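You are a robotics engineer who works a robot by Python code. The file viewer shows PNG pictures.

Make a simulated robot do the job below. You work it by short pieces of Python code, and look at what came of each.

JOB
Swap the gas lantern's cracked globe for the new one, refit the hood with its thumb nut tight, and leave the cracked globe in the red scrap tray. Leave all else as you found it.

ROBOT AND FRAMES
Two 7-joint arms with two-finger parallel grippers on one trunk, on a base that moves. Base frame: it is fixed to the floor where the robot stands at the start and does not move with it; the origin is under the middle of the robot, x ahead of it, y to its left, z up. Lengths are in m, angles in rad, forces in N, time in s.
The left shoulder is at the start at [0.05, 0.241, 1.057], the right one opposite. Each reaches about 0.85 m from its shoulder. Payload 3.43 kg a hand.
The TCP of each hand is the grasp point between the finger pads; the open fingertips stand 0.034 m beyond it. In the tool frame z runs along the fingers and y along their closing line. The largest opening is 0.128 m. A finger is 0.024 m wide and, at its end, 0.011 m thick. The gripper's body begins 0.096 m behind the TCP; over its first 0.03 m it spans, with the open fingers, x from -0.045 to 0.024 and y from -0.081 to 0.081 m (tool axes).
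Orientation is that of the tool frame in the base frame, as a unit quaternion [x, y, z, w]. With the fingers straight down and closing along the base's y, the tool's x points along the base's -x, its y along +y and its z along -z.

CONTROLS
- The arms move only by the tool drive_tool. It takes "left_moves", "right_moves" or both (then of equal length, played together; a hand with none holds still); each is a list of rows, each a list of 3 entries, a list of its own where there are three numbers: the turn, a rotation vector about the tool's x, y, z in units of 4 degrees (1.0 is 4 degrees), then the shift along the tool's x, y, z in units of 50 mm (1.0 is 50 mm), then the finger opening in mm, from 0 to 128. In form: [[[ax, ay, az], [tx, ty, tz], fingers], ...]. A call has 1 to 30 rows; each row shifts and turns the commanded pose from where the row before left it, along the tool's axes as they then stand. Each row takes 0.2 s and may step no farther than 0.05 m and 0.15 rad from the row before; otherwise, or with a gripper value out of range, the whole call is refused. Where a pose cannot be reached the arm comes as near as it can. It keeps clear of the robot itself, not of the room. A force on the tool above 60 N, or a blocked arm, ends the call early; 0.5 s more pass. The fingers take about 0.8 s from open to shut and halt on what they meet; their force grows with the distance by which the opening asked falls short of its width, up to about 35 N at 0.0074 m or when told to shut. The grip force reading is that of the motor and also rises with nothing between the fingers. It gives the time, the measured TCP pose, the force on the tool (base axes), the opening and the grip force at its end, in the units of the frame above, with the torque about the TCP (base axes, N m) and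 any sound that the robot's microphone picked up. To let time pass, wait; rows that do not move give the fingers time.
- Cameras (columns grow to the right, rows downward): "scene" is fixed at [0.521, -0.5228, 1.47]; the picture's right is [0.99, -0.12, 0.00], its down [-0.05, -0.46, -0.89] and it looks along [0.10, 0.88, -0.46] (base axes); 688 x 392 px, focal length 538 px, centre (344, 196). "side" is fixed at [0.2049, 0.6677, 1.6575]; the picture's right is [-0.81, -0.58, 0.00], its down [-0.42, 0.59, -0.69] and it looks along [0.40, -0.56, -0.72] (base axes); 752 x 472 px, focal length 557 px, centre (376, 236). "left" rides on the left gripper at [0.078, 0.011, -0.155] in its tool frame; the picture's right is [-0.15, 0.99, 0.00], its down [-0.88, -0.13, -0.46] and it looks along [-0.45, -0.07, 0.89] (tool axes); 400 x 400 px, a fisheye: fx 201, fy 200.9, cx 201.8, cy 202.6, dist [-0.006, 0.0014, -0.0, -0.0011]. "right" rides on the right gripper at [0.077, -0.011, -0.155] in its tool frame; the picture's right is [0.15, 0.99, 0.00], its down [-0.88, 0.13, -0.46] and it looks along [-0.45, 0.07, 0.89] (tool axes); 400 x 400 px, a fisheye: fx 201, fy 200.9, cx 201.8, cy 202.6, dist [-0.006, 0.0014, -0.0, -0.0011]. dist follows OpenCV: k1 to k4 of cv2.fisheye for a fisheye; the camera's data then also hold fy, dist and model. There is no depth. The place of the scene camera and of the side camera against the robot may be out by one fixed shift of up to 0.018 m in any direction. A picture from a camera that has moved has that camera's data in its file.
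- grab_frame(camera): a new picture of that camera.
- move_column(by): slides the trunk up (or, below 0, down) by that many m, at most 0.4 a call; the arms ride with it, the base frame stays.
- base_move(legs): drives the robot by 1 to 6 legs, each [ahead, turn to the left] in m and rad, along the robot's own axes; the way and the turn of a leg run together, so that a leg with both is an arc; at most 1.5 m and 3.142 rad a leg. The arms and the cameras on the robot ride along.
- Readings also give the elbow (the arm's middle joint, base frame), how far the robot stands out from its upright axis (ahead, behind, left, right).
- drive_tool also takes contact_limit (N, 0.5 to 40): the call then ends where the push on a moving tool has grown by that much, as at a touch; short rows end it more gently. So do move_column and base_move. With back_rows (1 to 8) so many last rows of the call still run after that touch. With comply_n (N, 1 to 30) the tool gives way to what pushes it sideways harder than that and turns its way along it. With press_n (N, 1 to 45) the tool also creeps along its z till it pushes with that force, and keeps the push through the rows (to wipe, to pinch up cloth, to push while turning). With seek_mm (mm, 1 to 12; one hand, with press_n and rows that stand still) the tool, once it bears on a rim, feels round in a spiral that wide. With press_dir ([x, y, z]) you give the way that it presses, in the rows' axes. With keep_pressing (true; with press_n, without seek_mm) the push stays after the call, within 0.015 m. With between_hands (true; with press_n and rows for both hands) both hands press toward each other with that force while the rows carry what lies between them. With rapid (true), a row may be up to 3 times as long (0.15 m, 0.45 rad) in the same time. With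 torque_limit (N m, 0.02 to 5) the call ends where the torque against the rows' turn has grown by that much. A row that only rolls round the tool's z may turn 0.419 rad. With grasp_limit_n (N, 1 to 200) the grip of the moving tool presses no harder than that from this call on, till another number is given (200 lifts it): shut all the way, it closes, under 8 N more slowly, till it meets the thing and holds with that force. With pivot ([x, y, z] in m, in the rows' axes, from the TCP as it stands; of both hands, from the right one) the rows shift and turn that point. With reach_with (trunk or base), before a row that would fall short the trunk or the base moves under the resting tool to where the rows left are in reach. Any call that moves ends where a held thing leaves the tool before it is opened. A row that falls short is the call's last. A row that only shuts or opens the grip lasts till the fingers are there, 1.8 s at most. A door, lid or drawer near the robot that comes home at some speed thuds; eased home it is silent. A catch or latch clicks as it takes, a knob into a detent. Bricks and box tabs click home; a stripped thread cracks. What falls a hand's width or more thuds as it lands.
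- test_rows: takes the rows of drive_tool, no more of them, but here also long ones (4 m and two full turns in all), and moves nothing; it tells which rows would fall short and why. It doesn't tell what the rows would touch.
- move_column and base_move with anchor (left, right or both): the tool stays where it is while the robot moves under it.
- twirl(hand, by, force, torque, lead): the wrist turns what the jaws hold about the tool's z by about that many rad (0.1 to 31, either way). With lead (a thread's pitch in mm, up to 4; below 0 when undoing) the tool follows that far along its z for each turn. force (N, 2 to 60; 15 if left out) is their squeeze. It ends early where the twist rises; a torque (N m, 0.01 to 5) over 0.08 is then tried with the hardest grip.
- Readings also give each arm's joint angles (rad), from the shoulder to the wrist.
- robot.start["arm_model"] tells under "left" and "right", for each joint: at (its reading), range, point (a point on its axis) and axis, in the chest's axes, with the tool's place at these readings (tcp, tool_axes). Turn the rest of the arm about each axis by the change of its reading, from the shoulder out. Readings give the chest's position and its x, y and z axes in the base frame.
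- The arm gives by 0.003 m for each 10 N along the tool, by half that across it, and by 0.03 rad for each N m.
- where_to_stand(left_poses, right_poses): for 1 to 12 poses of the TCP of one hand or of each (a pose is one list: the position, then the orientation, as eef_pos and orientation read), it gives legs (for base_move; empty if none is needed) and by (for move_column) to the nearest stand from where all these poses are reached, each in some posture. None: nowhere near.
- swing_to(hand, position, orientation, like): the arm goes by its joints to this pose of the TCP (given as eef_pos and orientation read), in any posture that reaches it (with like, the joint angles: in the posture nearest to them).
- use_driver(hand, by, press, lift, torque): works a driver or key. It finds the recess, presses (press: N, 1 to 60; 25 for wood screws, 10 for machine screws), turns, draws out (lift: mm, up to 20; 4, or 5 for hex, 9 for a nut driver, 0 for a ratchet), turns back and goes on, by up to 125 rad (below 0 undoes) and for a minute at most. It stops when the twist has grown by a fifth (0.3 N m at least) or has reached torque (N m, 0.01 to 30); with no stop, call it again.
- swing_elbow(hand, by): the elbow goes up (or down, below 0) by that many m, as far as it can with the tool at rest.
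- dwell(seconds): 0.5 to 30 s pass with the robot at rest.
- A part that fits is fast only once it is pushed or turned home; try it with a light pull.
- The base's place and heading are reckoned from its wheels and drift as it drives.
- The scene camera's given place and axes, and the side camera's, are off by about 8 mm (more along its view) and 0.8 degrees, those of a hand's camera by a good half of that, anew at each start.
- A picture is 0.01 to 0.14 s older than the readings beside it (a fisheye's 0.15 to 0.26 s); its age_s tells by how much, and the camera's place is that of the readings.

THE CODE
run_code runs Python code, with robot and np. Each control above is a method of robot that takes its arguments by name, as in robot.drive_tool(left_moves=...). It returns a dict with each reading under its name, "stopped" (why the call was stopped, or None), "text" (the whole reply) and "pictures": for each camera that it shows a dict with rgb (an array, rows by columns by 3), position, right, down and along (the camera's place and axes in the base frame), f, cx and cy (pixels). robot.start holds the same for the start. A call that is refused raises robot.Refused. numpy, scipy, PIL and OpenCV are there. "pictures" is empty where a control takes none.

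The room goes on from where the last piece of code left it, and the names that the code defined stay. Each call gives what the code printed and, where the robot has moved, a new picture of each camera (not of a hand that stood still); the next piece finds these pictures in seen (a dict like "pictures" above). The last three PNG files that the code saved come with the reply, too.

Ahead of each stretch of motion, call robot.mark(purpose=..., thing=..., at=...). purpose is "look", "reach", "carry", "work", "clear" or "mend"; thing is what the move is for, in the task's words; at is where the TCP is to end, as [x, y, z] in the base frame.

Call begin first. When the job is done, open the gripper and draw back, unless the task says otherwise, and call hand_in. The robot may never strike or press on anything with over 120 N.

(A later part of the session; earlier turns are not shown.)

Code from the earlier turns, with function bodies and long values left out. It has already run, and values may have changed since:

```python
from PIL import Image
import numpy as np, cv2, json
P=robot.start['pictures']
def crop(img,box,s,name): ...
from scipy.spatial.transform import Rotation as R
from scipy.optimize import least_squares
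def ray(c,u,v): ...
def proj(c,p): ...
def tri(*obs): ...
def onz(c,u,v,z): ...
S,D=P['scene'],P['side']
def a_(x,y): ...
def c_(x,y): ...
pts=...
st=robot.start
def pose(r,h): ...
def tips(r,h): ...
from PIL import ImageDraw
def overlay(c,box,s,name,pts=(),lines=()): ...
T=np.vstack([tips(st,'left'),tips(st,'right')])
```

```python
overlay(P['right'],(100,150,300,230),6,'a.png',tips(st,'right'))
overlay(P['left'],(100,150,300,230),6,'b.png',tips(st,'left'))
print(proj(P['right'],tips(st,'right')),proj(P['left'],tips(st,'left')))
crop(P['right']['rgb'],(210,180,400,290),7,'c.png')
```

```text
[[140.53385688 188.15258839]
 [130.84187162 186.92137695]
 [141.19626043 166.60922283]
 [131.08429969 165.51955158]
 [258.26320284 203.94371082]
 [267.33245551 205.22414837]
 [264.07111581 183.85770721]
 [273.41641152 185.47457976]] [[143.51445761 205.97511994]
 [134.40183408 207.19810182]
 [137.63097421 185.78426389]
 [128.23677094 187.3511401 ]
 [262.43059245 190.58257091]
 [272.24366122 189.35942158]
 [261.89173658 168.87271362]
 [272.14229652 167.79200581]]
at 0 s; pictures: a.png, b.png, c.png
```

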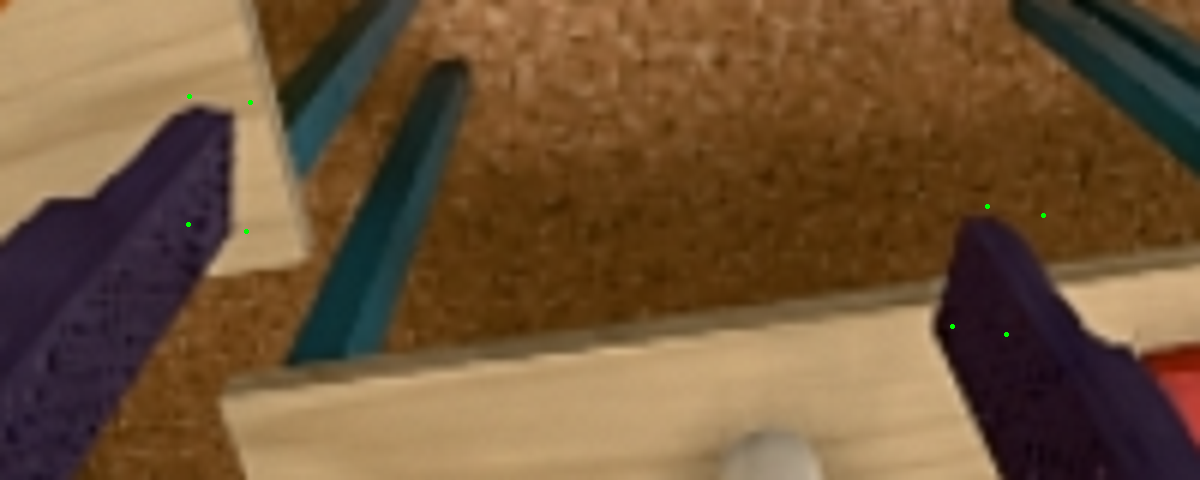

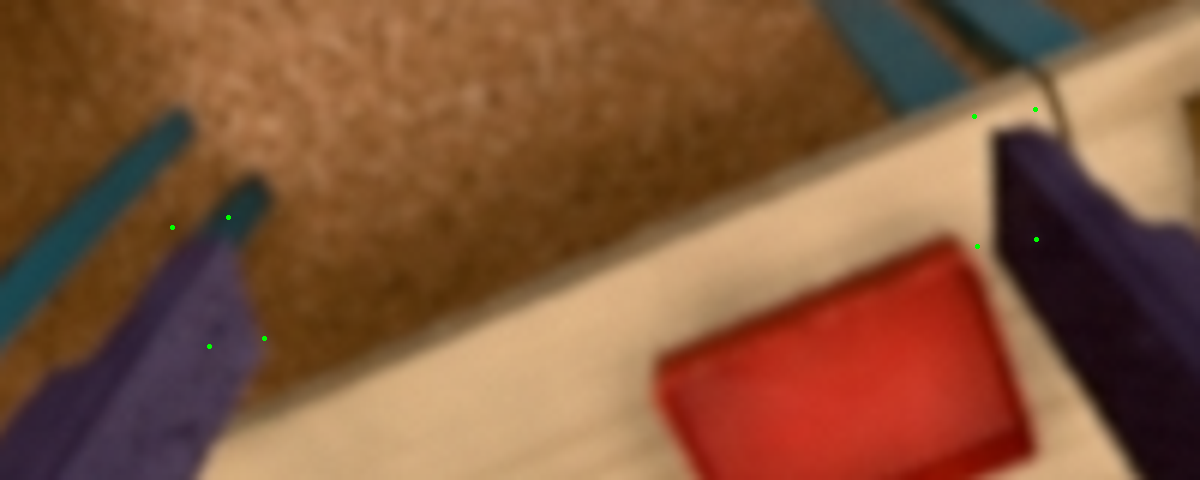

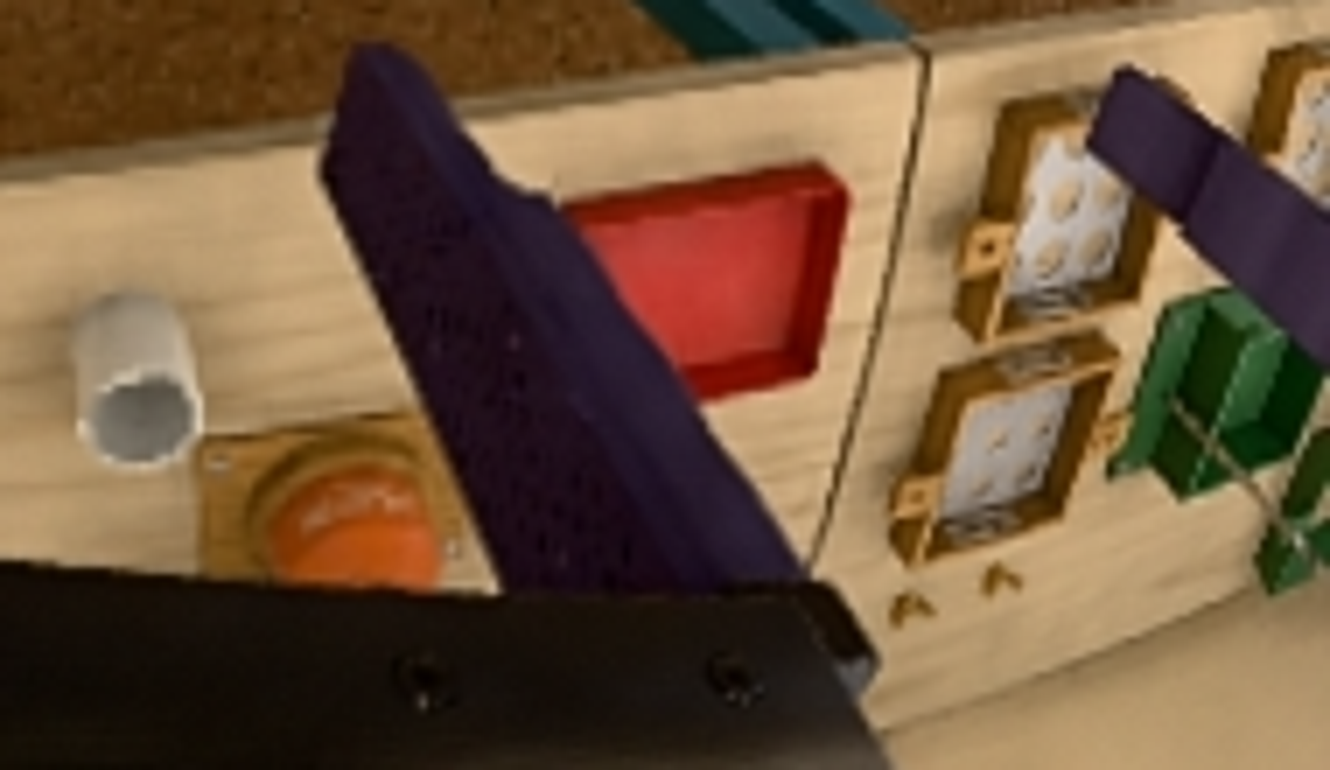

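```python
names=['scene','side','left','right']
def corr(c,n,x):
    i=names.index(n);d=x[6*i:6*i+6]
    A=np.array([c['right'],c['down'],c['along']],float)
    U,_,Vt=np.linalg.svd(A);A=U@Vt
    A2=R.from_rotvec(d[3:]).as_matrix().T@A
    pos=np.array(c['position'])+d[:3]@A
    if i<2: pos=pos+x[24:27]
    o=dict(c);o.update(position=pos,right=A2[0],down=A2[1],along=A2[2]);return o
def px(box,s,x,y): return np.array([box[0]+x/s-.5,box[1]+y/s-.5])
OBS=[] # (camname, cam, key or 3D point, uv, sigma)
def ob(n,c,box,s,d,sig=.5):
    for k,xy in d: OBS.append((n,c,k,px(box,s,*xy),sig))
TL,TR=tips(st,'left'),tips(st,'right')
m=lambda a,b:(np.array(a)+np.array(b))/2
ob('scene',S,(0,100),5,[(m(TR[3],TR[1]),m((250,971),(410,962))),(m(TR[6],TR[4]),m((515,522),(641,517))),(m(TL[3],TL[1]),m((716,293),(800,289))),(m(TL[6],TL[4]),m((807,123),(881,121)))],.7)
ob('side',D,(420,180),6,[(m(TL[5],TL[7]),m((98,804),(208,864))),(m(TL[0],TL[2]),m((456,340),(564,394)))],.7)
ob('side',D,(560,20),8,[(m(TR[0],TR[2]),m((331,425),(447,465)))],.7)
ob('right',P['right'],(100,150),6,[(m(TR[0],TR[2]),m((234,113),(230,232))),(m(TR[4],TR[6]),m((964,216),(934,326)))],.7)
ob('left',P['left'],(100,150),6,[(m(TL[0],TL[2]),m((234,232),(266,342))),(m(TL[4],TL[6]),m((992,130),(996,255)))],.7)
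ob('scene',S,(400,195),9,[('nut',(416,175))],.3)
ob('side',D,(230,165),10,[('nut',(340,126))],.3)
ob('scene',S,(230,180),5,[('new',(852,951)),('b1',(807,661)),('b2',(1013,914)),('b4',(1254,828)),('c1',(762,665)),('c2',(1000,960)),('h1',(308,223)),('h2',(689,141)),('ring',(797,306)),('wn',(903,84)),('t1',(273,390)),('t2',(545,324)),('t3',(722,532)),('t4',(417,621))],.5)
ob('side',D,(220,150),6,[('new',(860,433)),('b1',(403,897)),('b2',(574,589)),('b3',(130,820)),('c1',(432,940)),('c2',(622,582))],.5)
ob('side',D,(0,200),3,[('h2',(355,717)),('ring',(484,573)),('wn',(43,755)),('t1',(920,657)),('t2',(700,586)),('t3',(835,345)),('t4',(1030,399))],.7)
ob('left',P['left'],(110,160),6,[('new',(238,586)),('b1',(609,524)),('b2',(401,600)),('b3',(675,632)),('c1',(613,491)),('c2',(372,582)),('t2',(973,392)),('t3',(695,506))],.7)
ob('right',P['right'],(210,180),7,[('new',(141,420)),('b2',(219,461)),('b3',(453,546)),('h1',(988,247)),('h2',(914,497)),('wn',(910,606)),('t2',(815,374))],.6)
ob('scene',S,(360,110),4,[('boardTL',(553,71))],.7)
ob('side',D,(10,60),4,[('boardTL',(56,626))],.7)
X=np.zeros(27);PT={}
def solve(verbose=True,extra=None):
    global X,PT
    keys=sorted({o[2] for o in OBS if isinstance(o[2],str)})
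    keys=[k for k in keys if sum(1 for o in OBS if isinstance(o[2],str) and o[2]==k)>1]
    p0=[tri(*[(corr(o[1],o[0],X),*o[3]) for o in OBS if isinstance(o[2],str) and o[2]==k])[0] for k in keys]
    sg=np.array(([.005,.005,.008]+[.009]*3)*2+([.003,.003,.004]+[.006]*3)*2+[.008]*3)
    use=[o for o in OBS if not isinstance(o[2],str) or o[2] in keys]
    def f(v):
        x=v[:27];pp=dict(zip(keys,v[27:].reshape(-1,3)));r=[];cc={}
        for n,c,k,uv,s in use:
            if id(c) not in cc: cc[id(c)]=corr(c,n,x)
            r.append((proj(cc[id(c)],pp[k] if isinstance(k,str) else k)-uv)/s)
        e=[(pp['b1'][2]-pp[k][2])/.0005 for k in('b2','b3')]+[(pp['t1'][2]-pp[k][2])/.001 for k in('t2','t3','t4')]+[(pp['h1'][2]-pp['h2'][2])/.001]
        if extra: e+=extra(pp)
        return np.concatenate(r+[x/sg,e])
    s=least_squares(f,np.concatenate([X,np.ravel(p0)]),loss='soft_l1',f_scale=2)
    X=s.x[:27];PT=dict(zip(keys,s.x[27:].reshape(-1,3)))
    C=np.linalg.inv(s.jac.T@s.jac);sd=np.sqrt(np.diag(C))[27:].reshape(-1,3)
    if verbose:
        print(np.round(X[:24].reshape(4,6),4),np.round(X[24:],4))
        for k,q in zip(keys,sd):print(k,np.round(PT[k],4),np.round(q*1000,1))
        rr=f(s.x)[:2*len(use)].reshape(-1,2)
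        print('rms',np.sqrt((rr**2).mean()))
        for o,q in zip(use,rr):
            if np.abs(q).max()>1.8: print(o[0],o[2],np.round(q,1))
solve()
```

```text
[[-0.0014  0.0016  0.0164  0.0102  0.0052  0.0028]
 [-0.0009 -0.0028  0.0018 -0.0037  0.0083 -0.0056]
 [-0.0017 -0.001   0.0032  0.0035 -0.0007 -0.0005]
 [ 0.0033 -0.0017 -0.0017 -0.0067  0.0005 -0.0026]] [ 0.0029  0.0051 -0.0058]
b1 [0.702  0.2517 0.8267] [2.1 1.8 2.5]
b2 [0.7425 0.1211 0.8266] [2.3 1.7 2.5]
b3 [0.7916 0.2796 0.8268] [2.6 2.  2.6]
boardTL [0.9617 0.4923 1.081 ] [2.9 2.5 2.8]
c1 [0.6863 0.2565 0.8225] [2.1 1.8 2.6]
c2 [0.7345 0.1064 0.8219] [2.3 1.7 2.7]
h1 [0.5334 0.5449 0.8529] [1.8 4.  3.1]
h2 [0.7152 0.6012 0.8529] [2.3 2.9 2.9]
new [0.6727 0.0535 0.8859] [1.9 1.4 2.2]
nut [0.7681 0.1999 1.0523] [1.8 1.4 1.8]
ring [0.7491 0.5068 0.8168] [2.4 2.7 3.1]
t1 [0.5137 0.4156 0.8508] [1.6 2.  2.2]
t2 [0.6298 0.4526 0.8508] [1.9 2.2 2.3]
t3 [0.6779 0.2988 0.8511] [2.  1.9 2.3]
t4 [0.5621 0.2612 0.8509] [1.7 1.7 2.2]
wn [0.8427 0.7014 0.8243] [3.  3.7 3.6]
rms 0.3839883869717887
at 0 s; pictures: none, as the robot has not moved
```

```python
Sc,Dc=corr(S,'scene',X),corr(D,'side',X)
def circ(c,r,z,n=60):
    a=np.linspace(0,2*np.pi,n);return np.stack([c[0]+r*np.cos(a),c[1]+r*np.sin(a),0*a+z],1)
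L0=PT['nut'][:2].copy();N0=PT['new'][:2].copy()
def fitc(obs,c0,r0,z0,fixc=True):
    def f(v):
        c=c0 if fixc else v[2:4]
        r=[]
        for cam,uvs in obs:
            cv=proj(cam,circ(c,v[0],v[1],720))
            for uv in uvs:
                d=np.linalg.norm(cv-uv,axis=1);i=min(d.argmin(),718);t=cv[i+1]-cv[i];t/=np.linalg.norm(t)
                r.append(t[0]*(uv-cv[i])[1]-t[1]*(uv-cv[i])[0])
        return np.array(r)
    s=least_squares(f,[r0,z0]+([] if fixc else list(c0)),diff_step=1e-4);return np.round(s.x,4),np.round(np.abs(s.fun).max(),2)
A=lambda *q:[px((400,195),9,*p) for p in q];B=lambda *q:[px((230,165),10,*p) for p in q]
print('hood rim',fitc([(Sc,A((156,320),(645,365),(400,480),(250,435),(560,458),(230,235),(570,265))),(Dc,B((111,290),(617,255),(350,455),(190,410),(530,395),(500,130),(190,178)))],L0,.043,1.02,False))
print('nut top',fitc([(Sc,A((342,172),(490,180),(416,134))),(Dc,B((263,130),(420,120),(340,70)))],L0,.013,1.052))
print('nut bot',fitc([(Sc,A((410,270),(340,232),(480,240))),(Dc,B((350,228),(274,185),(425,178)))],L0,.013,1.04))
print('boss bot',fitc([(Sc,A((405,357),(301,305),(508,315))),(Dc,B((365,309),(262,250),(467,235)))],L0,.019,1.03))
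print('boss top',fitc([(Sc,A((405,303),(303,248),(511,262))),(Dc,B((360,258),(254,195),(463,185)))],L0,.019,1.04))
print('dish',fitc([(Sc,A((124,680),(604,715),(360,840),(200,790),(520,810))),(Dc,B((182,600),(660,570),(420,765),(260,725),(590,700)))],L0,.044,.95,False))
print('cage ring',fitc([(Sc,A((350,783),(250,755),(480,780))),(Dc,B((420,716),(250,670),(590,650),(632,570),(500,700)))],L0,.04,.95))
print('globe bot',fitc([(Sc,A((370,755),(208,660),(520,700))),(Dc,B((420,685),(260,600),(578,560)))],L0,.028,.95))
E=lambda *q:[px((230,180),5,*p) for p in q];F=lambda *q:[px((220,150),6,*p) for p in q]
print('new top',fitc([(Sc,E((750,945),(955,955),(852,873),(855,1030))),(Dc,F((771,435),(950,430),(860,370),(860,498)))],N0,.027,.886,False))
print('new top in',fitc([(Sc,E((760,945),(945,955),(852,882),(855,1020))),(Dc,F((779,435),(942,430),(860,376),(860,491)))],N0,.025,.886,False))
print('new bot',fitc([(Dc,F((777,590),(946,585),(862,645)))],N0,.027,.817))
for k,(x,y) in dict(board_bl=(495,418),).items(): print(k,onz(Dc,*px((0,200),3,x,y),.817))
print('board br',onz(Sc,*px((360,110),4,925,1125),.817),'board TR',tri((Sc,688,209),(Dc,*px((10,60),4,644,52))))
print('table edge',onz(Dc,444,164,.817),onz(Dc,328,470,.817),onz(Sc,251,260,.817))
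print('can',onz(Dc,348,172,.817))
```

```text
hood rim (array([0.0427, 1.019 , 0.7679, 0.2   ]), np.float64(0.84))
nut top (array([0.0128, 1.0534]), np.float64(0.49))
nut bot (array([0.0122, 1.0405]), np.float64(0.33))
boss bot (array([0.0175, 1.0265]), np.float64(0.74))
boss top (array([0.0175, 1.0371]), np.float64(0.79))
dish (array([0.0428, 0.9444, 0.7674, 0.2   ]), np.float64(0.71))
cage ring (array([0.0395, 0.9524]), np.float64(0.76))
globe bot (array([0.0283, 0.9502]), np.float64(0.91))
new top (array([0.0294, 0.8864, 0.6726, 0.0536]), np.float64(0.45))
new top in (array([0.0264, 0.8865, 0.6726, 0.0536]), np.float64(0.2))
new bot (array([0.0288, 0.815 ]), np.float64(0.26))
board_bl [0.82289238 0.43777252 0.817     ]
board br [0.97015543 0.0429003  0.817     ] board TR (array([1.09312998, 0.10743536, 1.08949029]), [0.0, 0.0])
table edge [ 0.67466639 -0.27170049  0.817     ] [0.44689641 0.44735179 0.817     ] [0.44439672 0.46590729 0.817     ]
can [ 0.84039442 -0.11383088  0.817     ]
at 0 s; pictures: none, as the robot has not moved
```

```python
crop(P['right']['rgb'],(130,0,400,200),4,'a.png')
crop(P['left']['rgb'],(0,0,300,220),4,'b.png')
Rc,Lc=corr(P['right'],'right',X),corr(P['left'],'left',X)
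for uv in [(200,92),(250,100),(188,88),(265,98)]: print('wheel',onz(Rc,*uv,0.05))
for uv in [(272,150),(175,162),(165,148)]: print('legs',onz(Rc,*uv,0.0))
def down(yaw): return R.from_euler('z',yaw)*R.from_quat([0,1,0,0])
def ps(p,yaw): return list(p)+down(yaw).as_quat().tolist()
for yl,yr in[(0,0),(0,.6),(-.3,.9)]:
    lp=[ps([.768,.2,1.075],yl),ps([.768,.2,1.15],yl),ps([.768,.2,1.0],yl),ps([.596,.357,.88],yl),ps([.673,.054,.88],yl)]
    rp=[ps([.768,.2,1.06],yr),ps([.768,.2,1.19],yr)]
    print(robot.where_to_stand(left_poses=lp,right_poses=rp))
```

```text
wheel [ 0.18817053 -0.12137588  0.05      ]
wheel [0.18051971 0.20999677 0.05      ]
wheel [ 0.1713894  -0.20185925  0.05      ]
wheel [0.1416886  0.30898056 0.05      ]
legs [0.49830784 0.45959556 0.        ]
legs [ 0.70577356 -0.22933027  0.        ]
legs [ 0.61009621 -0.31217813  0.        ]
{'stopped': None, 'text': 'legs: [[0.0, 0.197], [0.3824, 0.0], [0.0, 0.065]]\nby: 0.1', 'legs': [[0.0, 0.197], [0.3824, 0.0], [0.0, 0.065]], 'by': 0.1, 'pictures': {}}
{'stopped': None, 'text': 'legs: [[0.0, 0.197], [0.3824, 0.0], [0.0, 0.065]]\nby: 0.1', 'legs': [[0.0, 0.197], [0.3824, 0.0], [0.0, 0.065]], 'by': 0.1, 'pictures': {}}
{'stopped': None, 'text': 'legs: [[0.0, 0.197], [0.3824, 0.0], [0.0, 0.065]]\nby: 0.1', 'legs': [[0.0, 0.197], [0.3824, 0.0], [0.0, 0.065]], 'by': 0.1, 'pictures': {}}
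at 0 s; pictures: scene, side, a.png, b.png
```

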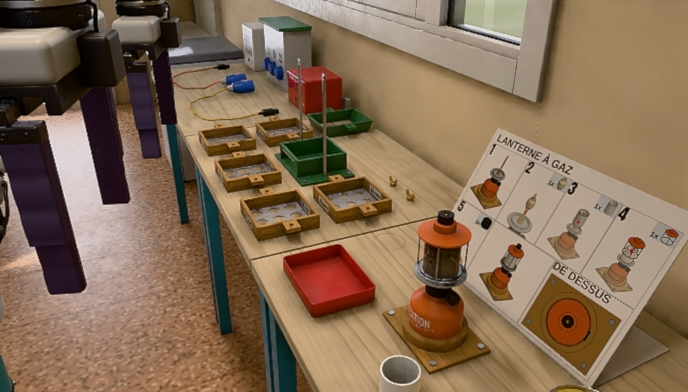

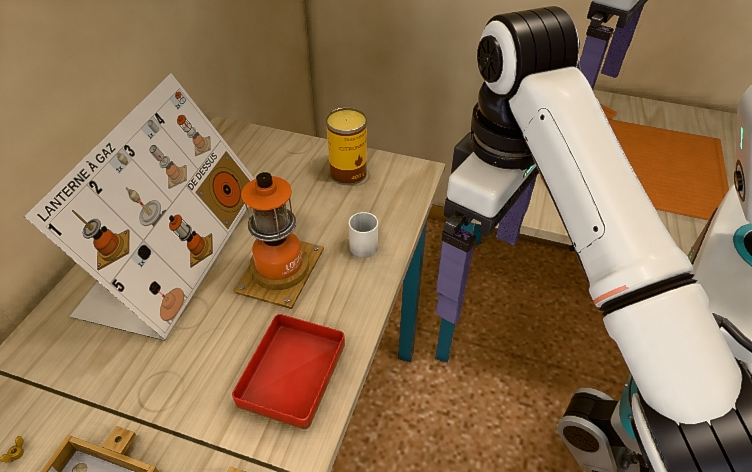

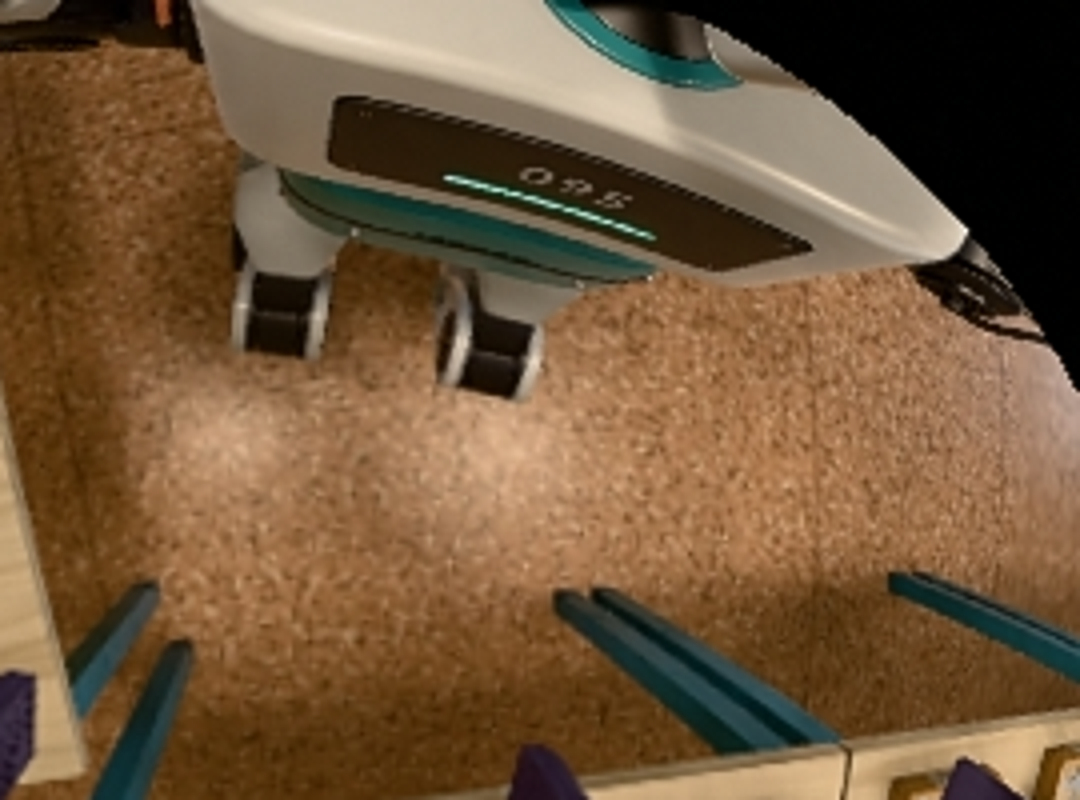

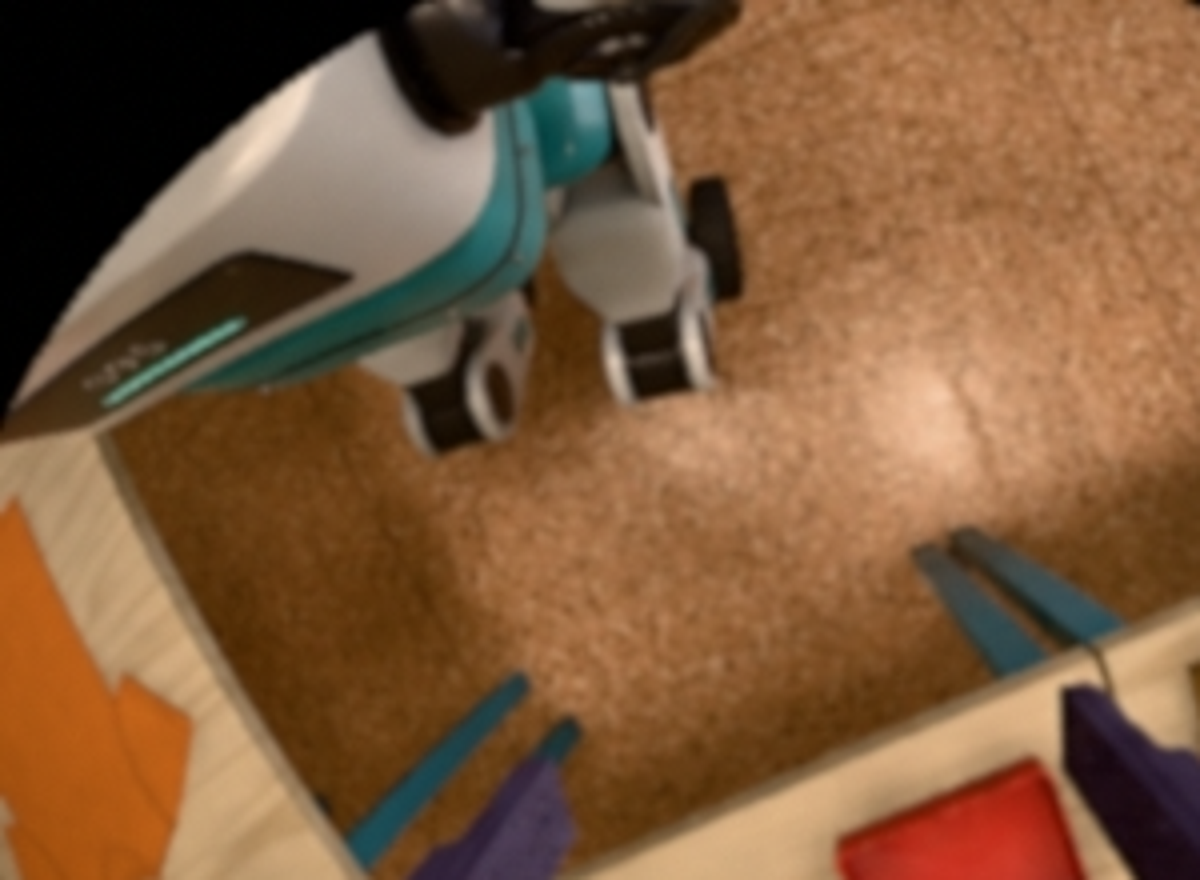

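```python
AM=st['arm_model']
def fk(h,q,full=False):
    M=AM[h];Rm=np.eye(3);t=np.zeros(3);pts=[]
    for a,p,q0,qi in zip(M['axis'],M['point'],M['at'],q):
        a=np.array(a);a=a/np.linalg.norm(a);p=np.array(p)
        pts.append(Rm@p+t)
        Ri=R.from_rotvec(a*(qi-q0)).as_matrix()
        t=Rm@(p-Ri@p)+t;Rm=Rm@Ri
    o=(Rm@np.array(M['tcp'])+t,Rm@np.array(M['tool_axes']).T)
    return o+(pts,) if full else o
def ik(h,p,Q,q0,chest,w=.01):
    cp,cy=chest;Rc=R.from_euler('z',cy)
    pl=Rc.inv().apply(np.array(p)-cp);Ql=(Rc.inv()*Q).as_matrix()
    rg=np.array(AM[h]['range']);mid=rg.mean(1);hw=(rg[:,1]-rg[:,0])/2
    def f(q):
        a,b=fk(h,q)
        return np.concatenate([(a-pl)*10,R.from_matrix(b@Ql.T).as_rotvec()*3,w*(q-q0),.03*((q-mid)/hw)**4])
    s=least_squares(f,np.clip(q0,rg[:,0]+1e-3,rg[:,1]-1e-3),bounds=(rg[:,0],rg[:,1]))
    return s.x,np.linalg.norm(s.fun[:6])
for h in('left','right'):
    for j7 in(0,):
        a,b,pts=fk(h,AM[h]['at'],True);print(h,np.linalg.norm(pts[3]-pts[1]),np.linalg.norm(pts[5]-pts[3]))
for d,hd,up in[(.31,.26,.13),(.33,.26,.13),(.35,.26,.13)]:
    ch=(np.array([d*np.cos(.22),d*np.sin(.22),1.0578+up]),hd);print('stand',np.round(ch[0],3),hd)
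    for h,L in(('left',[([.768,.2,1.075],.26),([.768,.2,1.15],.26),([.768,.2,1.0],.26),([.596,.357,.88],.26),([.673,.054,.88],.26),([.75,.36,.85],.26)]),('right',[([.768,.2,1.06],.8),([.768,.2,1.19],.8),([.75,-.15,1.19],.26)])):
        q=np.array(AM[h]['at'])
        for p,y in L:
            q,e=ik(h,p,down(y),q,ch);el=R.from_euler('z',hd).apply(fk(h,q,True)[2][3])+ch[0];print(h,p,np.round(q,2),round(e,3),np.round(el,2))
```

```text
left 0.3106076142015839 0.30068654775363657
right 0.31066227643535993 0.300635560105587
stand [0.303 0.068 1.188] 0.26
left [0.768, 0.2, 1.075] [-1.15  2.57  1.42  1.79 -1.23  1.37 -1.96] 1.0 [0.49 0.52 1.3 ]
left [0.768, 0.2, 1.15] [-1.13  2.57  1.57  1.72 -1.18  1.53 -1.96] 1.071 [0.49 0.52 1.3 ]
left [0.768, 0.2, 1.0] [-1.15  2.57  1.24  1.85 -1.27  1.19 -1.95] 1.039 [0.49 0.53 1.29]
left [0.596, 0.357, 0.88] [-1.06  2.44  0.7   2.18 -1.52  0.93 -1.85] 0.001 [0.45 0.55 1.29]
left [0.673, 0.054, 0.88] [-1.15  2.57  1.07  2.23 -1.47  0.83 -1.59] 1.948 [0.49 0.53 1.29]
left [0.75, 0.36, 0.85] [-1.15  2.57  0.73  1.74 -1.28  0.85 -2.22] 0.567 [0.49 0.53 1.28]
right [0.768, 0.2, 1.06] [ 1.97  0.11 -1.8   1.29 -1.14  1.51 -2.56] 0.0 [ 0.69 -0.09  1.3 ]
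right [0.768, 0.2, 1.19] [ 2.16  0.02 -1.74  1.   -0.99  1.76 -2.69] 0.001 [ 0.66 -0.07  1.36]
right [0.75, -0.15, 1.19] [ 2.48  1.06 -1.93  1.79 -1.05  1.91 -2.4 ] 0.0 [ 0.59 -0.38  1.32]
stand [0.322 0.072 1.188] 0.26
left [0.768, 0.2, 1.075] [-1.15  2.57  1.43  1.83 -1.22  1.39 -1.91] 0.929 [0.51 0.53 1.3 ]
left [0.768, 0.2, 1.15] [-1.11  2.57  1.57  1.75 -1.16  1.53 -1.93] 1.001 [0.5  0.53 1.31]
left [0.768, 0.2, 1.0] [-1.15  2.57  1.25  1.89 -1.27  1.2  -1.91] 0.968 [0.51 0.53 1.29]
left [0.596, 0.357, 0.88] [-1.04  2.43  0.68  2.25 -1.57  0.93 -1.79] 0.001 [0.47 0.56 1.3 ]
left [0.673, 0.054, 0.88] [-1.15  2.57  1.07  2.26 -1.48  0.83 -1.55] 1.927 [0.51 0.53 1.29]
left [0.75, 0.36, 0.85] [-1.15  2.57  0.73  1.79 -1.3   0.85 -2.17] 0.472 [0.51 0.53 1.28]
right [0.768, 0.2, 1.06] [ 1.99  0.13 -1.8   1.38 -1.12  1.49 -2.5 ] 0.0 [ 0.71 -0.1   1.31]
right [0.768, 0.2, 1.19] [ 2.19  0.06 -1.74  1.11 -0.96  1.74 -2.62] 0.001 [ 0.68 -0.08  1.37]
right [0.75, -0.15, 1.19] [ 2.5   1.1  -1.9   1.86 -1.03  1.93 -2.35] 0.0 [ 0.6  -0.38  1.31]
stand [0.342 0.076 1.188] 0.26
left [0.768, 0.2, 1.075] [-1.15  2.57  1.45  1.87 -1.21  1.4  -1.87] 0.864 [0.53 0.53 1.3 ]
left [0.768, 0.2, 1.15] [-1.1   2.57  1.57  1.79 -1.13  1.54 -1.89] 0.935 [0.52 0.53 1.31]
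left [0.768, 0.2, 1.0] [-1.15  2.57  1.26  1.93 -1.28  1.21 -1.86] 0.903 [0.53 0.53 1.29]
left [0.596, 0.357, 0.88] [-1.03  2.41  0.66  2.32 -1.62  0.93 -1.72] 0.001 [0.48 0.57 1.3 ]
left [0.673, 0.054, 0.88] [-1.15  2.57  1.08  2.3  -1.5   0.83 -1.51] 1.913 [0.53 0.54 1.29]
left [0.75, 0.36, 0.85] [-1.15  2.57  0.73  1.83 -1.33  0.85 -2.12] 0.383 [0.53 0.54 1.28]
right [0.768, 0.2, 1.06] [ 2.02  0.15 -1.8   1.47 -1.11  1.47 -2.44] 0.0 [ 0.73 -0.1   1.32]
right [0.768, 0.2, 1.19] [ 2.21  0.09 -1.73  1.21 -0.94  1.71 -2.56] 0.0 [ 0.7  -0.09  1.37]
right [0.75, -0.15, 1.19] [ 2.52  1.14 -1.88  1.92 -1.    1.96 -2.31] 0.001 [ 0.61 -0.39  1.3 ]
at 0 s; pictures: none, as the robot has not moved
```

```python
for uv in [(150,193),(135,130),(117,20)]: print('right table edge',onz(Rc,*uv,0.817),onz(Rc,*uv,0.75))
print('rods',onz(Sc,325,178,.83),onz(Sc,300,150,.83))
for ah,hd,up in[(.33,.26,.12),(.33,.26,.15)]:
    ch=(np.array([ah/hd*np.sin(hd),ah/hd*(1-np.cos(hd)),1.0578+up]),hd);print('stand',np.round(ch[0],3),hd)
    for h,q,L in(('left',[1.8,.5,-1.6,1.5,-1.1,1.6,-2.2],[([.768,.2,1.19],.26),([.768,.2,1.06],.26),([.768,.2,1.0],.26),([.596,.357,.88],.26),([.673,.054,.88],.26),([.673,.054,1.14],.26),([.745,.40,.93],.26)]),('right',AM['right']['at'],[([.768,.2,1.075],.0),([.768,.2,1.15],.0),([.80,-.15,1.15],.0)])):
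        q=np.array(q)
        for p,y in L:
            q,e=ik(h,p,down(y),q,ch);el=R.from_euler('z',hd).apply(fk(h,q,True)[2][3])+ch[0];print(h,p,np.round(q,2),round(e,3),np.round(el,2))
```

```text
right table edge [ 0.574966   -0.22636795  0.817     ] [ 0.60831937 -0.24090121  0.75      ]
right table edge [ 0.37259068 -0.2855344   0.817     ] [ 0.38290295 -0.30680395  0.75      ]
right table edge [ 0.0145542  -0.39287304  0.817     ] [-0.01589717 -0.42636345  0.75      ]
rods [0.63425614 0.82610296 0.83      ] [0.57635351 1.0369586  0.83      ]
stand [0.326 0.043 1.178] 0.26
left [0.768, 0.2, 1.19] [ 2.26  0.18 -1.82  1.2  -0.91  1.72 -2.15] 0.0 [0.54 0.38 1.37]
left [0.768, 0.2, 1.06] [ 2.03  0.26 -1.83  1.47 -1.11  1.5  -2.01] 0.0 [0.56 0.42 1.31]
left [0.768, 0.2, 1.0] [ 1.89  0.28 -1.81  1.53 -1.25  1.44 -1.95] 0.0 [0.57 0.43 1.27]
left [0.596, 0.357, 0.88] [ 1.57  1.06 -1.8   2.25 -1.72  1.39 -1.94] 0.0 [0.41 0.58 1.17]
left [0.673, 0.054, 0.88] [ 1.55 -0.01 -1.75  1.69 -1.61  1.4  -1.43] 0.0 [0.62 0.34 1.17]
left [0.673, 0.054, 1.14] [ 2.21 -0.01 -1.61  1.5  -0.93  1.58 -1.65] 0.0 [0.56 0.33 1.36]
left [0.745, 0.4, 0.93] [ 1.72  0.78 -1.81  1.63 -1.48  1.43 -2.3 ] 0.0 [0.49 0.55 1.21]
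right [0.768, 0.2, 1.075] [ 2.08  0.01 -1.87  1.24 -0.99  1.49 -1.76] 0.0 [ 0.7  -0.09  1.33]
right [0.768, 0.2, 1.15] [ 2.18 -0.03 -1.82  1.08 -0.92  1.65 -1.82] 0.0 [ 0.68 -0.08  1.35]
right [0.8, -0.15, 1.15] [ 2.38  0.99 -1.94  1.76 -1.09  1.81 -2.14] 0.0 [ 0.63 -0.38  1.31]
stand [0.326 0.043 1.208] 0.26
left [0.768, 0.2, 1.19] [ 2.2   0.21 -1.8   1.28 -0.96  1.67 -2.11] 0.0 [0.54 0.4  1.39]
left [0.768, 0.2, 1.06] [ 1.97  0.27 -1.82  1.51 -1.18  1.47 -1.98] 0.0 [0.57 0.42 1.32]
left [0.768, 0.2, 1.0] [ 1.82  0.29 -1.81  1.55 -1.33  1.42 -1.93] 0.0 [0.58 0.43 1.28]
left [0.596, 0.357, 0.88] [ 1.46  1.05 -1.79  2.23 -1.81  1.36 -1.93] 0.0 [0.41 0.58 1.18]
left [0.673, 0.054, 0.88] [ 1.46 -0.02 -1.76  1.67 -1.7   1.4  -1.44] 0.0 [0.62 0.34 1.17]
left [0.673, 0.054, 1.14] [ 2.14  0.   -1.61  1.56 -1.    1.54 -1.6 ] 0.0 [0.57 0.34 1.37]
left [0.745, 0.4, 0.93] [ 1.64  0.78 -1.8   1.63 -1.53  1.39 -2.3 ] 0.0 [0.49 0.55 1.22]
right [0.768, 0.2, 1.075] [ 2.03  0.02 -1.88  1.28 -1.05  1.44 -1.72] 0.0 [ 0.71 -0.09  1.34]
right [0.768, 0.2, 1.15] [ 2.12 -0.   -1.81  1.16 -0.98  1.6  -1.78] 0.0 [ 0.69 -0.09  1.37]
right [0.8, -0.15, 1.15] [ 2.3   1.03 -1.91  1.82 -1.15  1.77 -2.11] 0.0 [ 0.63 -0.39  1.32]
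at 0 s; pictures: none, as the robot has not moved
```

```python
robot.mark(purpose='reach',thing='thumb nut',at=[0.70,0.07,1.37])
r=robot.move_column(by=0.12);print(r['stopped'])
r=robot.base_move(legs=[[0.33,0.30]]);print(r['text'])
```

```text
None
t: 4.5
left_eef_pos: [0.5861, 0.4135, 1.3234]
left_orientation: [-0.144, 0.99, -0.001, 0.0]
left_contact_force: [1.0, -0.4, -0.2]
left_wrist_torque: [0.02, 0.04, 0.04]
left_finger_gap: 0.1281
left_grasp_force: 0.0
left_joint angles: [-0.218, 2.494, 0.857, 1.447, -0.642, 1.981, -2.534]
left_elbow: [0.3257, 0.484, 1.4225]
right_eef_pos: [0.7052, 0.0712, 1.369]
right_orientation: [-0.143, 0.99, 0.001, 0.0]
right_contact_force: [-0.4, -0.2, -0.1]
right_wrist_torque: [-0.01, 0.03, -0.02]
right_finger_gap: 0.1281
right_grasp_force: 0.1
right_joint angles: [2.765, 0.161, -2.087, 1.03, -0.45, 2.012, -2.334]
right_elbow: [0.5801, -0.1602, 1.4615]
trunk travel left (down, up): [-0.349, 0.052]
robot x, y, heading: [0.3308, 0.0547, 0.293]
stands out: [0.41, 0.28, 0.491, 0.348]
chest position: [0.3332, 0.0531, 1.1766]
chest axes: [[0.9583, 0.2857, -0.0003], [-0.2857, 0.9583, -0.0001], [0.0003, 0.0002, 1.0]]
at 5 s; pictures: scene, right, left, side
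```

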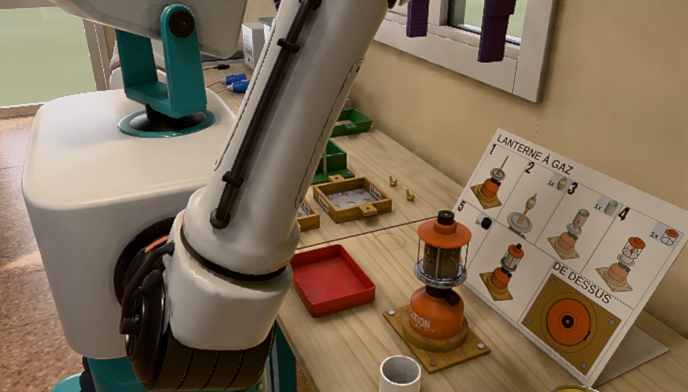

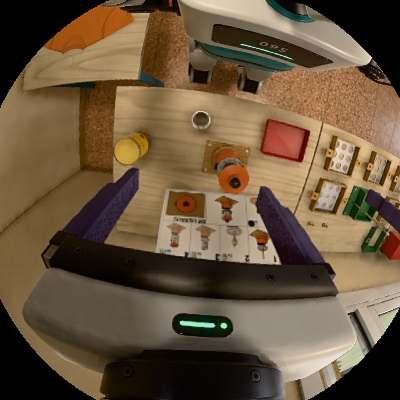

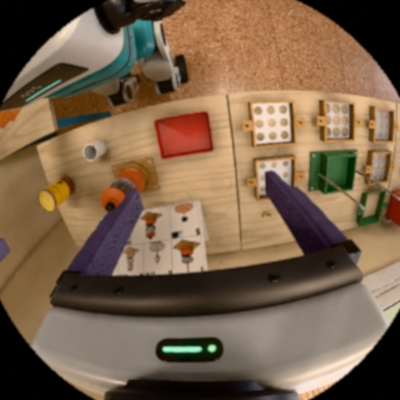

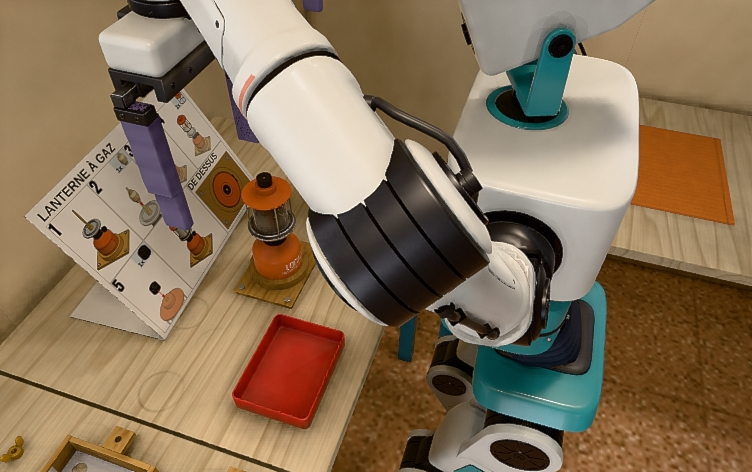

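```python
r1=r;V1=dict(seen)
overlay(corr(V1['right'],'right',X),(170,95,330,215),8,'a.png',list(PT.values()))
overlay(corr(V1['left'],'left',X),(70,95,300,230),6,'b.png',list(PT.values()))
T1=np.vstack([tips(r1,'left'),tips(r1,'right')])
overlay(Sc|{'rgb':V1['scene']['rgb']},(390,0,530,80),6,'s1.png',T1)
overlay(Dc|{'rgb':V1['side']['rgb']},(140,100,280,250),6,'s2.png',T1)
im=Image.new('RGB',(840,480+900));im.paste(Image.open('s1.png'),(0,0));im.paste(Image.open('s2.png'),(0,480));im.save('c.png')
import os;os.remove('s1.png');os.remove('s2.png')
```

```text
at 5 s; pictures: a.png, b.png, c.png
```

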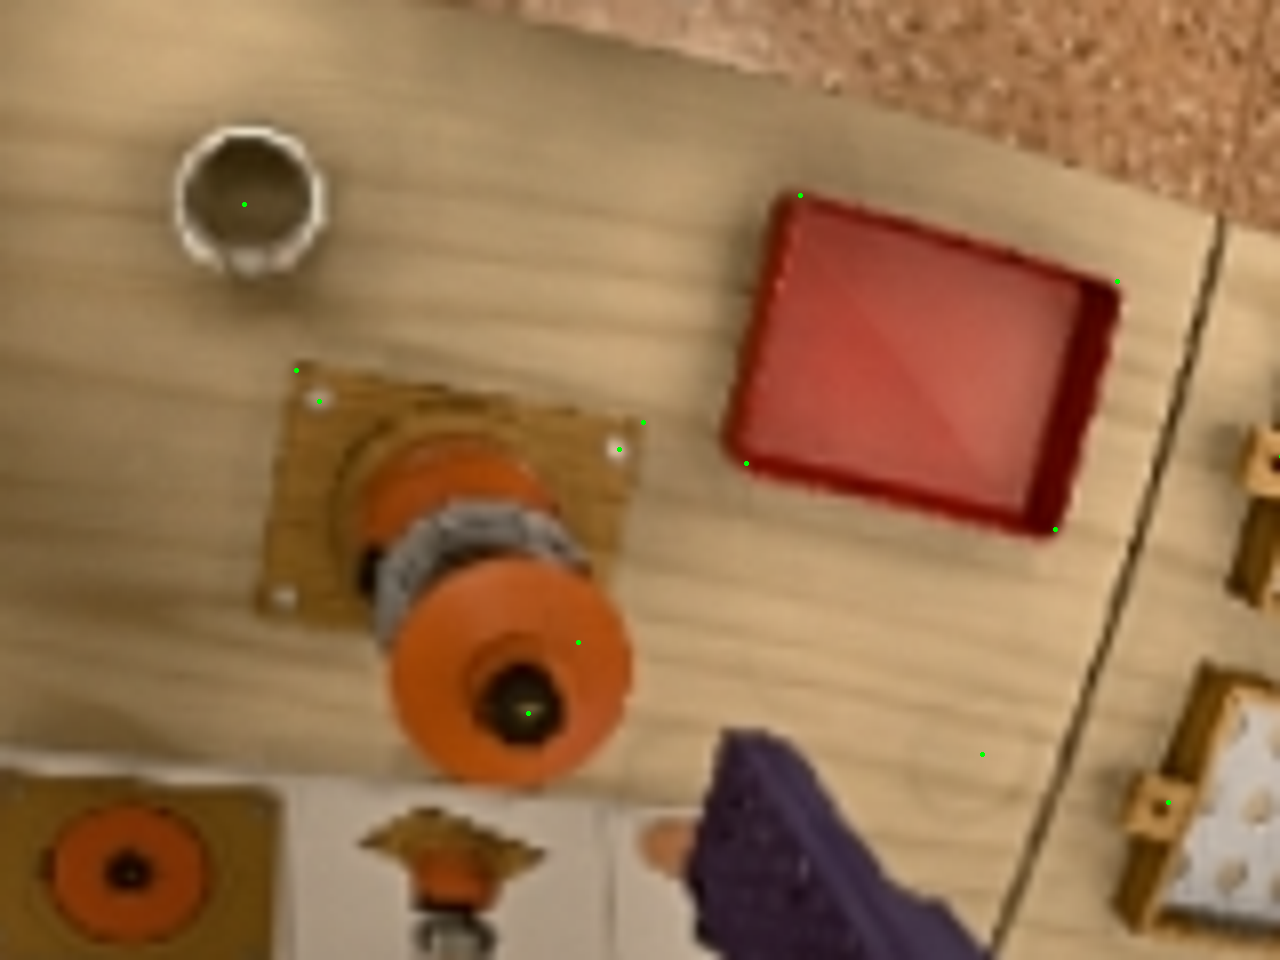

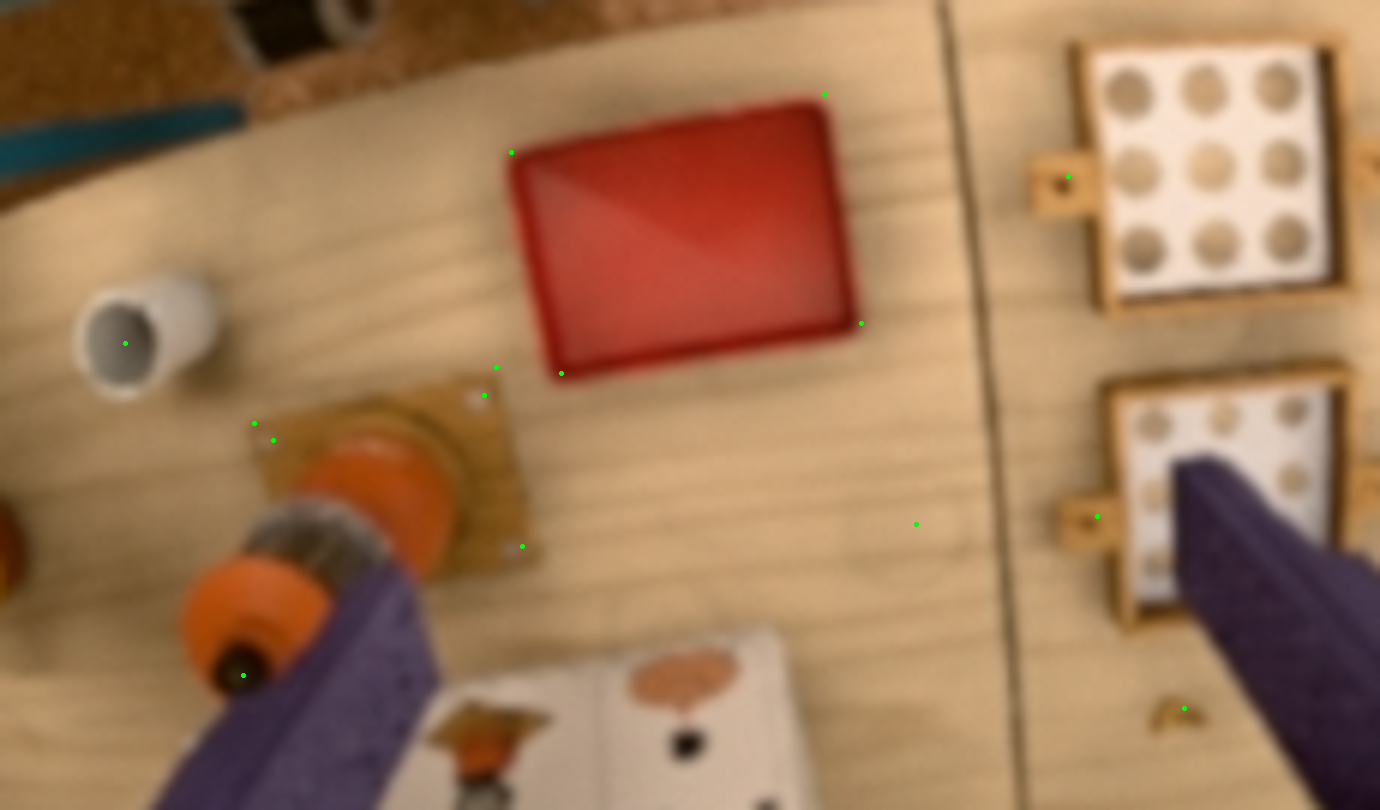

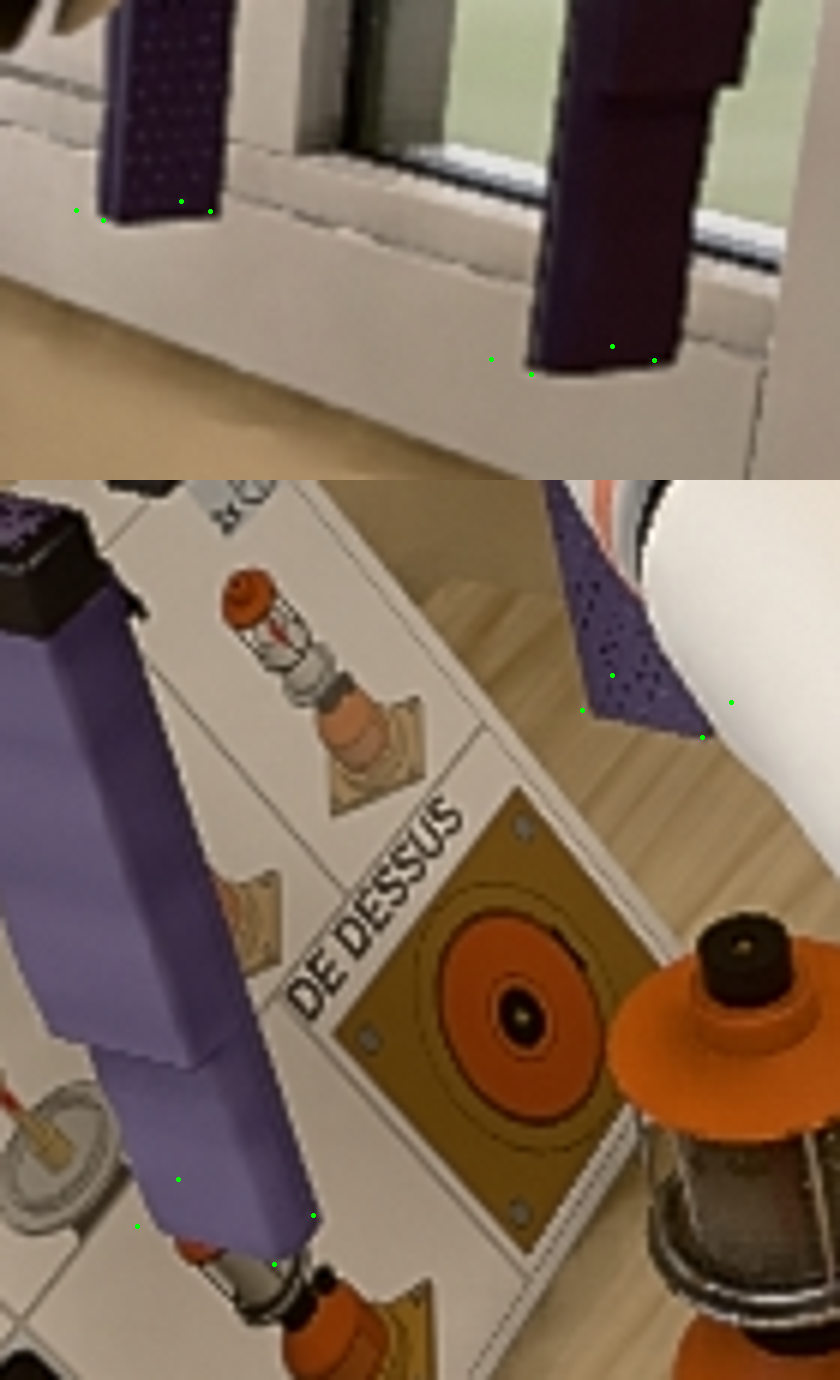

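```python
OLD=set(map(id,[P['left'],P['right']]))
def dr(p,x): return R.from_euler('z',x[29]).apply(np.array(p)-[.33,.05,0])+[.33+x[27],.05+x[28],0]
OBS=[o+(True,) for o in OBS]  # flag: seen before the drive
def ob(n,c,box,s,d,sig=.5):
    for k,xy in d: OBS.append((n,c,k,px(box,s,*xy),sig,False))
def cc_(c,n,x=None):
    x=X if x is None else x
    o=corr(c,n,x)
    if n in('scene','side') or id(c) in OLD:
        Rz=R.from_euler('z',x[29]);o.update(position=dr(o['position'],x),right=Rz.apply(o['right']),down=Rz.apply(o['down']),along=Rz.apply(o['along']))
    return o
X=np.concatenate([X,np.zeros(3)])
def solve(verbose=True,extra=None,show=None):
    global X,PT
    keys=sorted({o[2] for o in OBS if isinstance(o[2],str)})
    keys=[k for k in keys if sum(1 for o in OBS if isinstance(o[2],str) and o[2]==k)>1]
    p0=[tri(*[(cc_(o[1],o[0]),*o[3]) for o in OBS if isinstance(o[2],str) and o[2]==k])[0] for k in keys]
    sg=np.array(([.005,.005,.008]+[.009]*3)*2+([.003,.003,.004]+[.006]*3)*2+[.008]*3+[.005,.005,.01])
    use=[o for o in OBS if not isinstance(o[2],str) or o[2] in keys]
    def f(v):
        x=v[:30];pp=dict(zip(keys,v[30:].reshape(-1,3)));r=[];cc={}
        for n,c,k,uv,s,old in use:
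            if id(c) not in cc: cc[id(c)]=cc_(c,n,x)
            r.append((proj(cc[id(c)],pp[k] if isinstance(k,str) else (dr(k,x) if old else k))-uv)/s)
        e=[(pp['b1'][2]-pp[k][2])/.0005 for k in('b2','b3','b4')]+[(pp['t1'][2]-pp[k][2])/.001 for k in('t2','t3','t4')]+[(pp['h1'][2]-pp['h2'][2])/.001]
        e+=list(((pp['b1']+pp['b2']+pp['b3']+pp['b4'])/4-pp['nut'])[:2]/.0007)
        if extra: e+=extra(pp)
        return np.concatenate(r+[x/sg,e])
    s=least_squares(f,np.concatenate([X,np.ravel(p0)]),loss='soft_l1',f_scale=2)
    X=s.x[:30];PT=dict(zip(keys,s.x[30:].reshape(-1,3)))
    C=np.linalg.inv(s.jac.T@s.jac);sd=np.sqrt(np.diag(C))[30:].reshape(-1,3)
    if verbose:
        print(np.round(X[:24].reshape(4,6),4),np.round(X[24:],4))
        for k,q in zip(keys,sd):
            if show is None or k in show: print(k,np.round(PT[k],4),np.round(q*1000,1))
        rr=f(s.x)[:2*len(use)].reshape(-1,2)
        print('rms',np.sqrt((rr**2).mean()))
        for o,q in zip(use,rr):
            if np.abs(q).max()>1.8: print(o[0],o[2],np.round(q,1))
TL1,TR1=tips(r1,'left'),tips(r1,'right')
ob('right',V1['right'],(170,95),8,[('nut',(526,708)),('new',(250,203)),('b2',(318,398)),('b1',(616,448)),('b4',(285,597)),('h2',(1160,808)),('c1',(643,420)),('c2',(298,362))],.4)
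ob('left',V1['left'],(70,95),6,[('nut',(239,675)),('new',(122,343)),('b1',(477,400)),('b3',(513,549)),('h1',(1063,186)),('h2',(1088,523)),('wn',(1176,711))],.5)
ob('scene',S,(390,0),6,[(m(TR1[1],TR1[3]),(615,370)),(m(TR1[4],TR1[6]),(170,220))],.7)
ob('side',D,(140,100),6,[(m(TL1[5],TL1[7]),(222,1247-480)),(m(TL1[0],TL1[2]),(651,728-480))],.7)
solve()
```

```text
[[-0.0017  0.0011  0.0168  0.0106  0.0064 -0.0002]
 [-0.0007 -0.0023  0.0029 -0.0013  0.0074 -0.0049]
 [-0.0023 -0.0012  0.0024  0.0022  0.002   0.0037]
 [ 0.0033 -0.0021 -0.0024 -0.0091  0.0003 -0.0034]] [ 0.0018  0.0059 -0.0063 -0.002   0.0036 -0.0122]
b1 [0.7029 0.2504 0.8284] [1.  1.1 2.1]
b2 [0.7416 0.1199 0.8282] [1.  1.2 2.1]
b3 [0.7926 0.277  0.8284] [1.3 1.4 2.2]
b4 [0.8318 0.1469 0.8284] [1.2 1.4 2.2]
boardTL [0.964  0.4881 1.0827] [1.9 1.8 1.9]
c1 [0.6869 0.2558 0.8241] [1.1 1.2 2.2]
c2 [0.7331 0.1054 0.8236] [1.1 1.2 2.3]
h1 [0.5382 0.5451 0.854 ] [1.5 2.1 2.5]
h2 [0.7202 0.5992 0.854 ] [1.4 1.9 2.5]
new [0.6711 0.0537 0.887 ] [1.  1.1 1.9]
nut [0.7673 0.1985 1.0535] [0.7 0.9 1.2]
ring [0.7527 0.5048 0.8184] [1.5 1.8 2.7]
t1 [0.5166 0.4166 0.8519] [1.5 1.4 1.9]
t2 [0.633  0.4524 0.852 ] [1.3 1.5 2. ]
t3 [0.6792 0.2982 0.8524] [1.2 1.4 2. ]
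t4 [0.5631 0.2618 0.852 ] [1.3 1.3 1.9]
wn [0.8479 0.6979 0.8261] [1.9 2.5 3.1]
rms 0.442504735889295
at 5 s; pictures: none, as the robot has not moved
```

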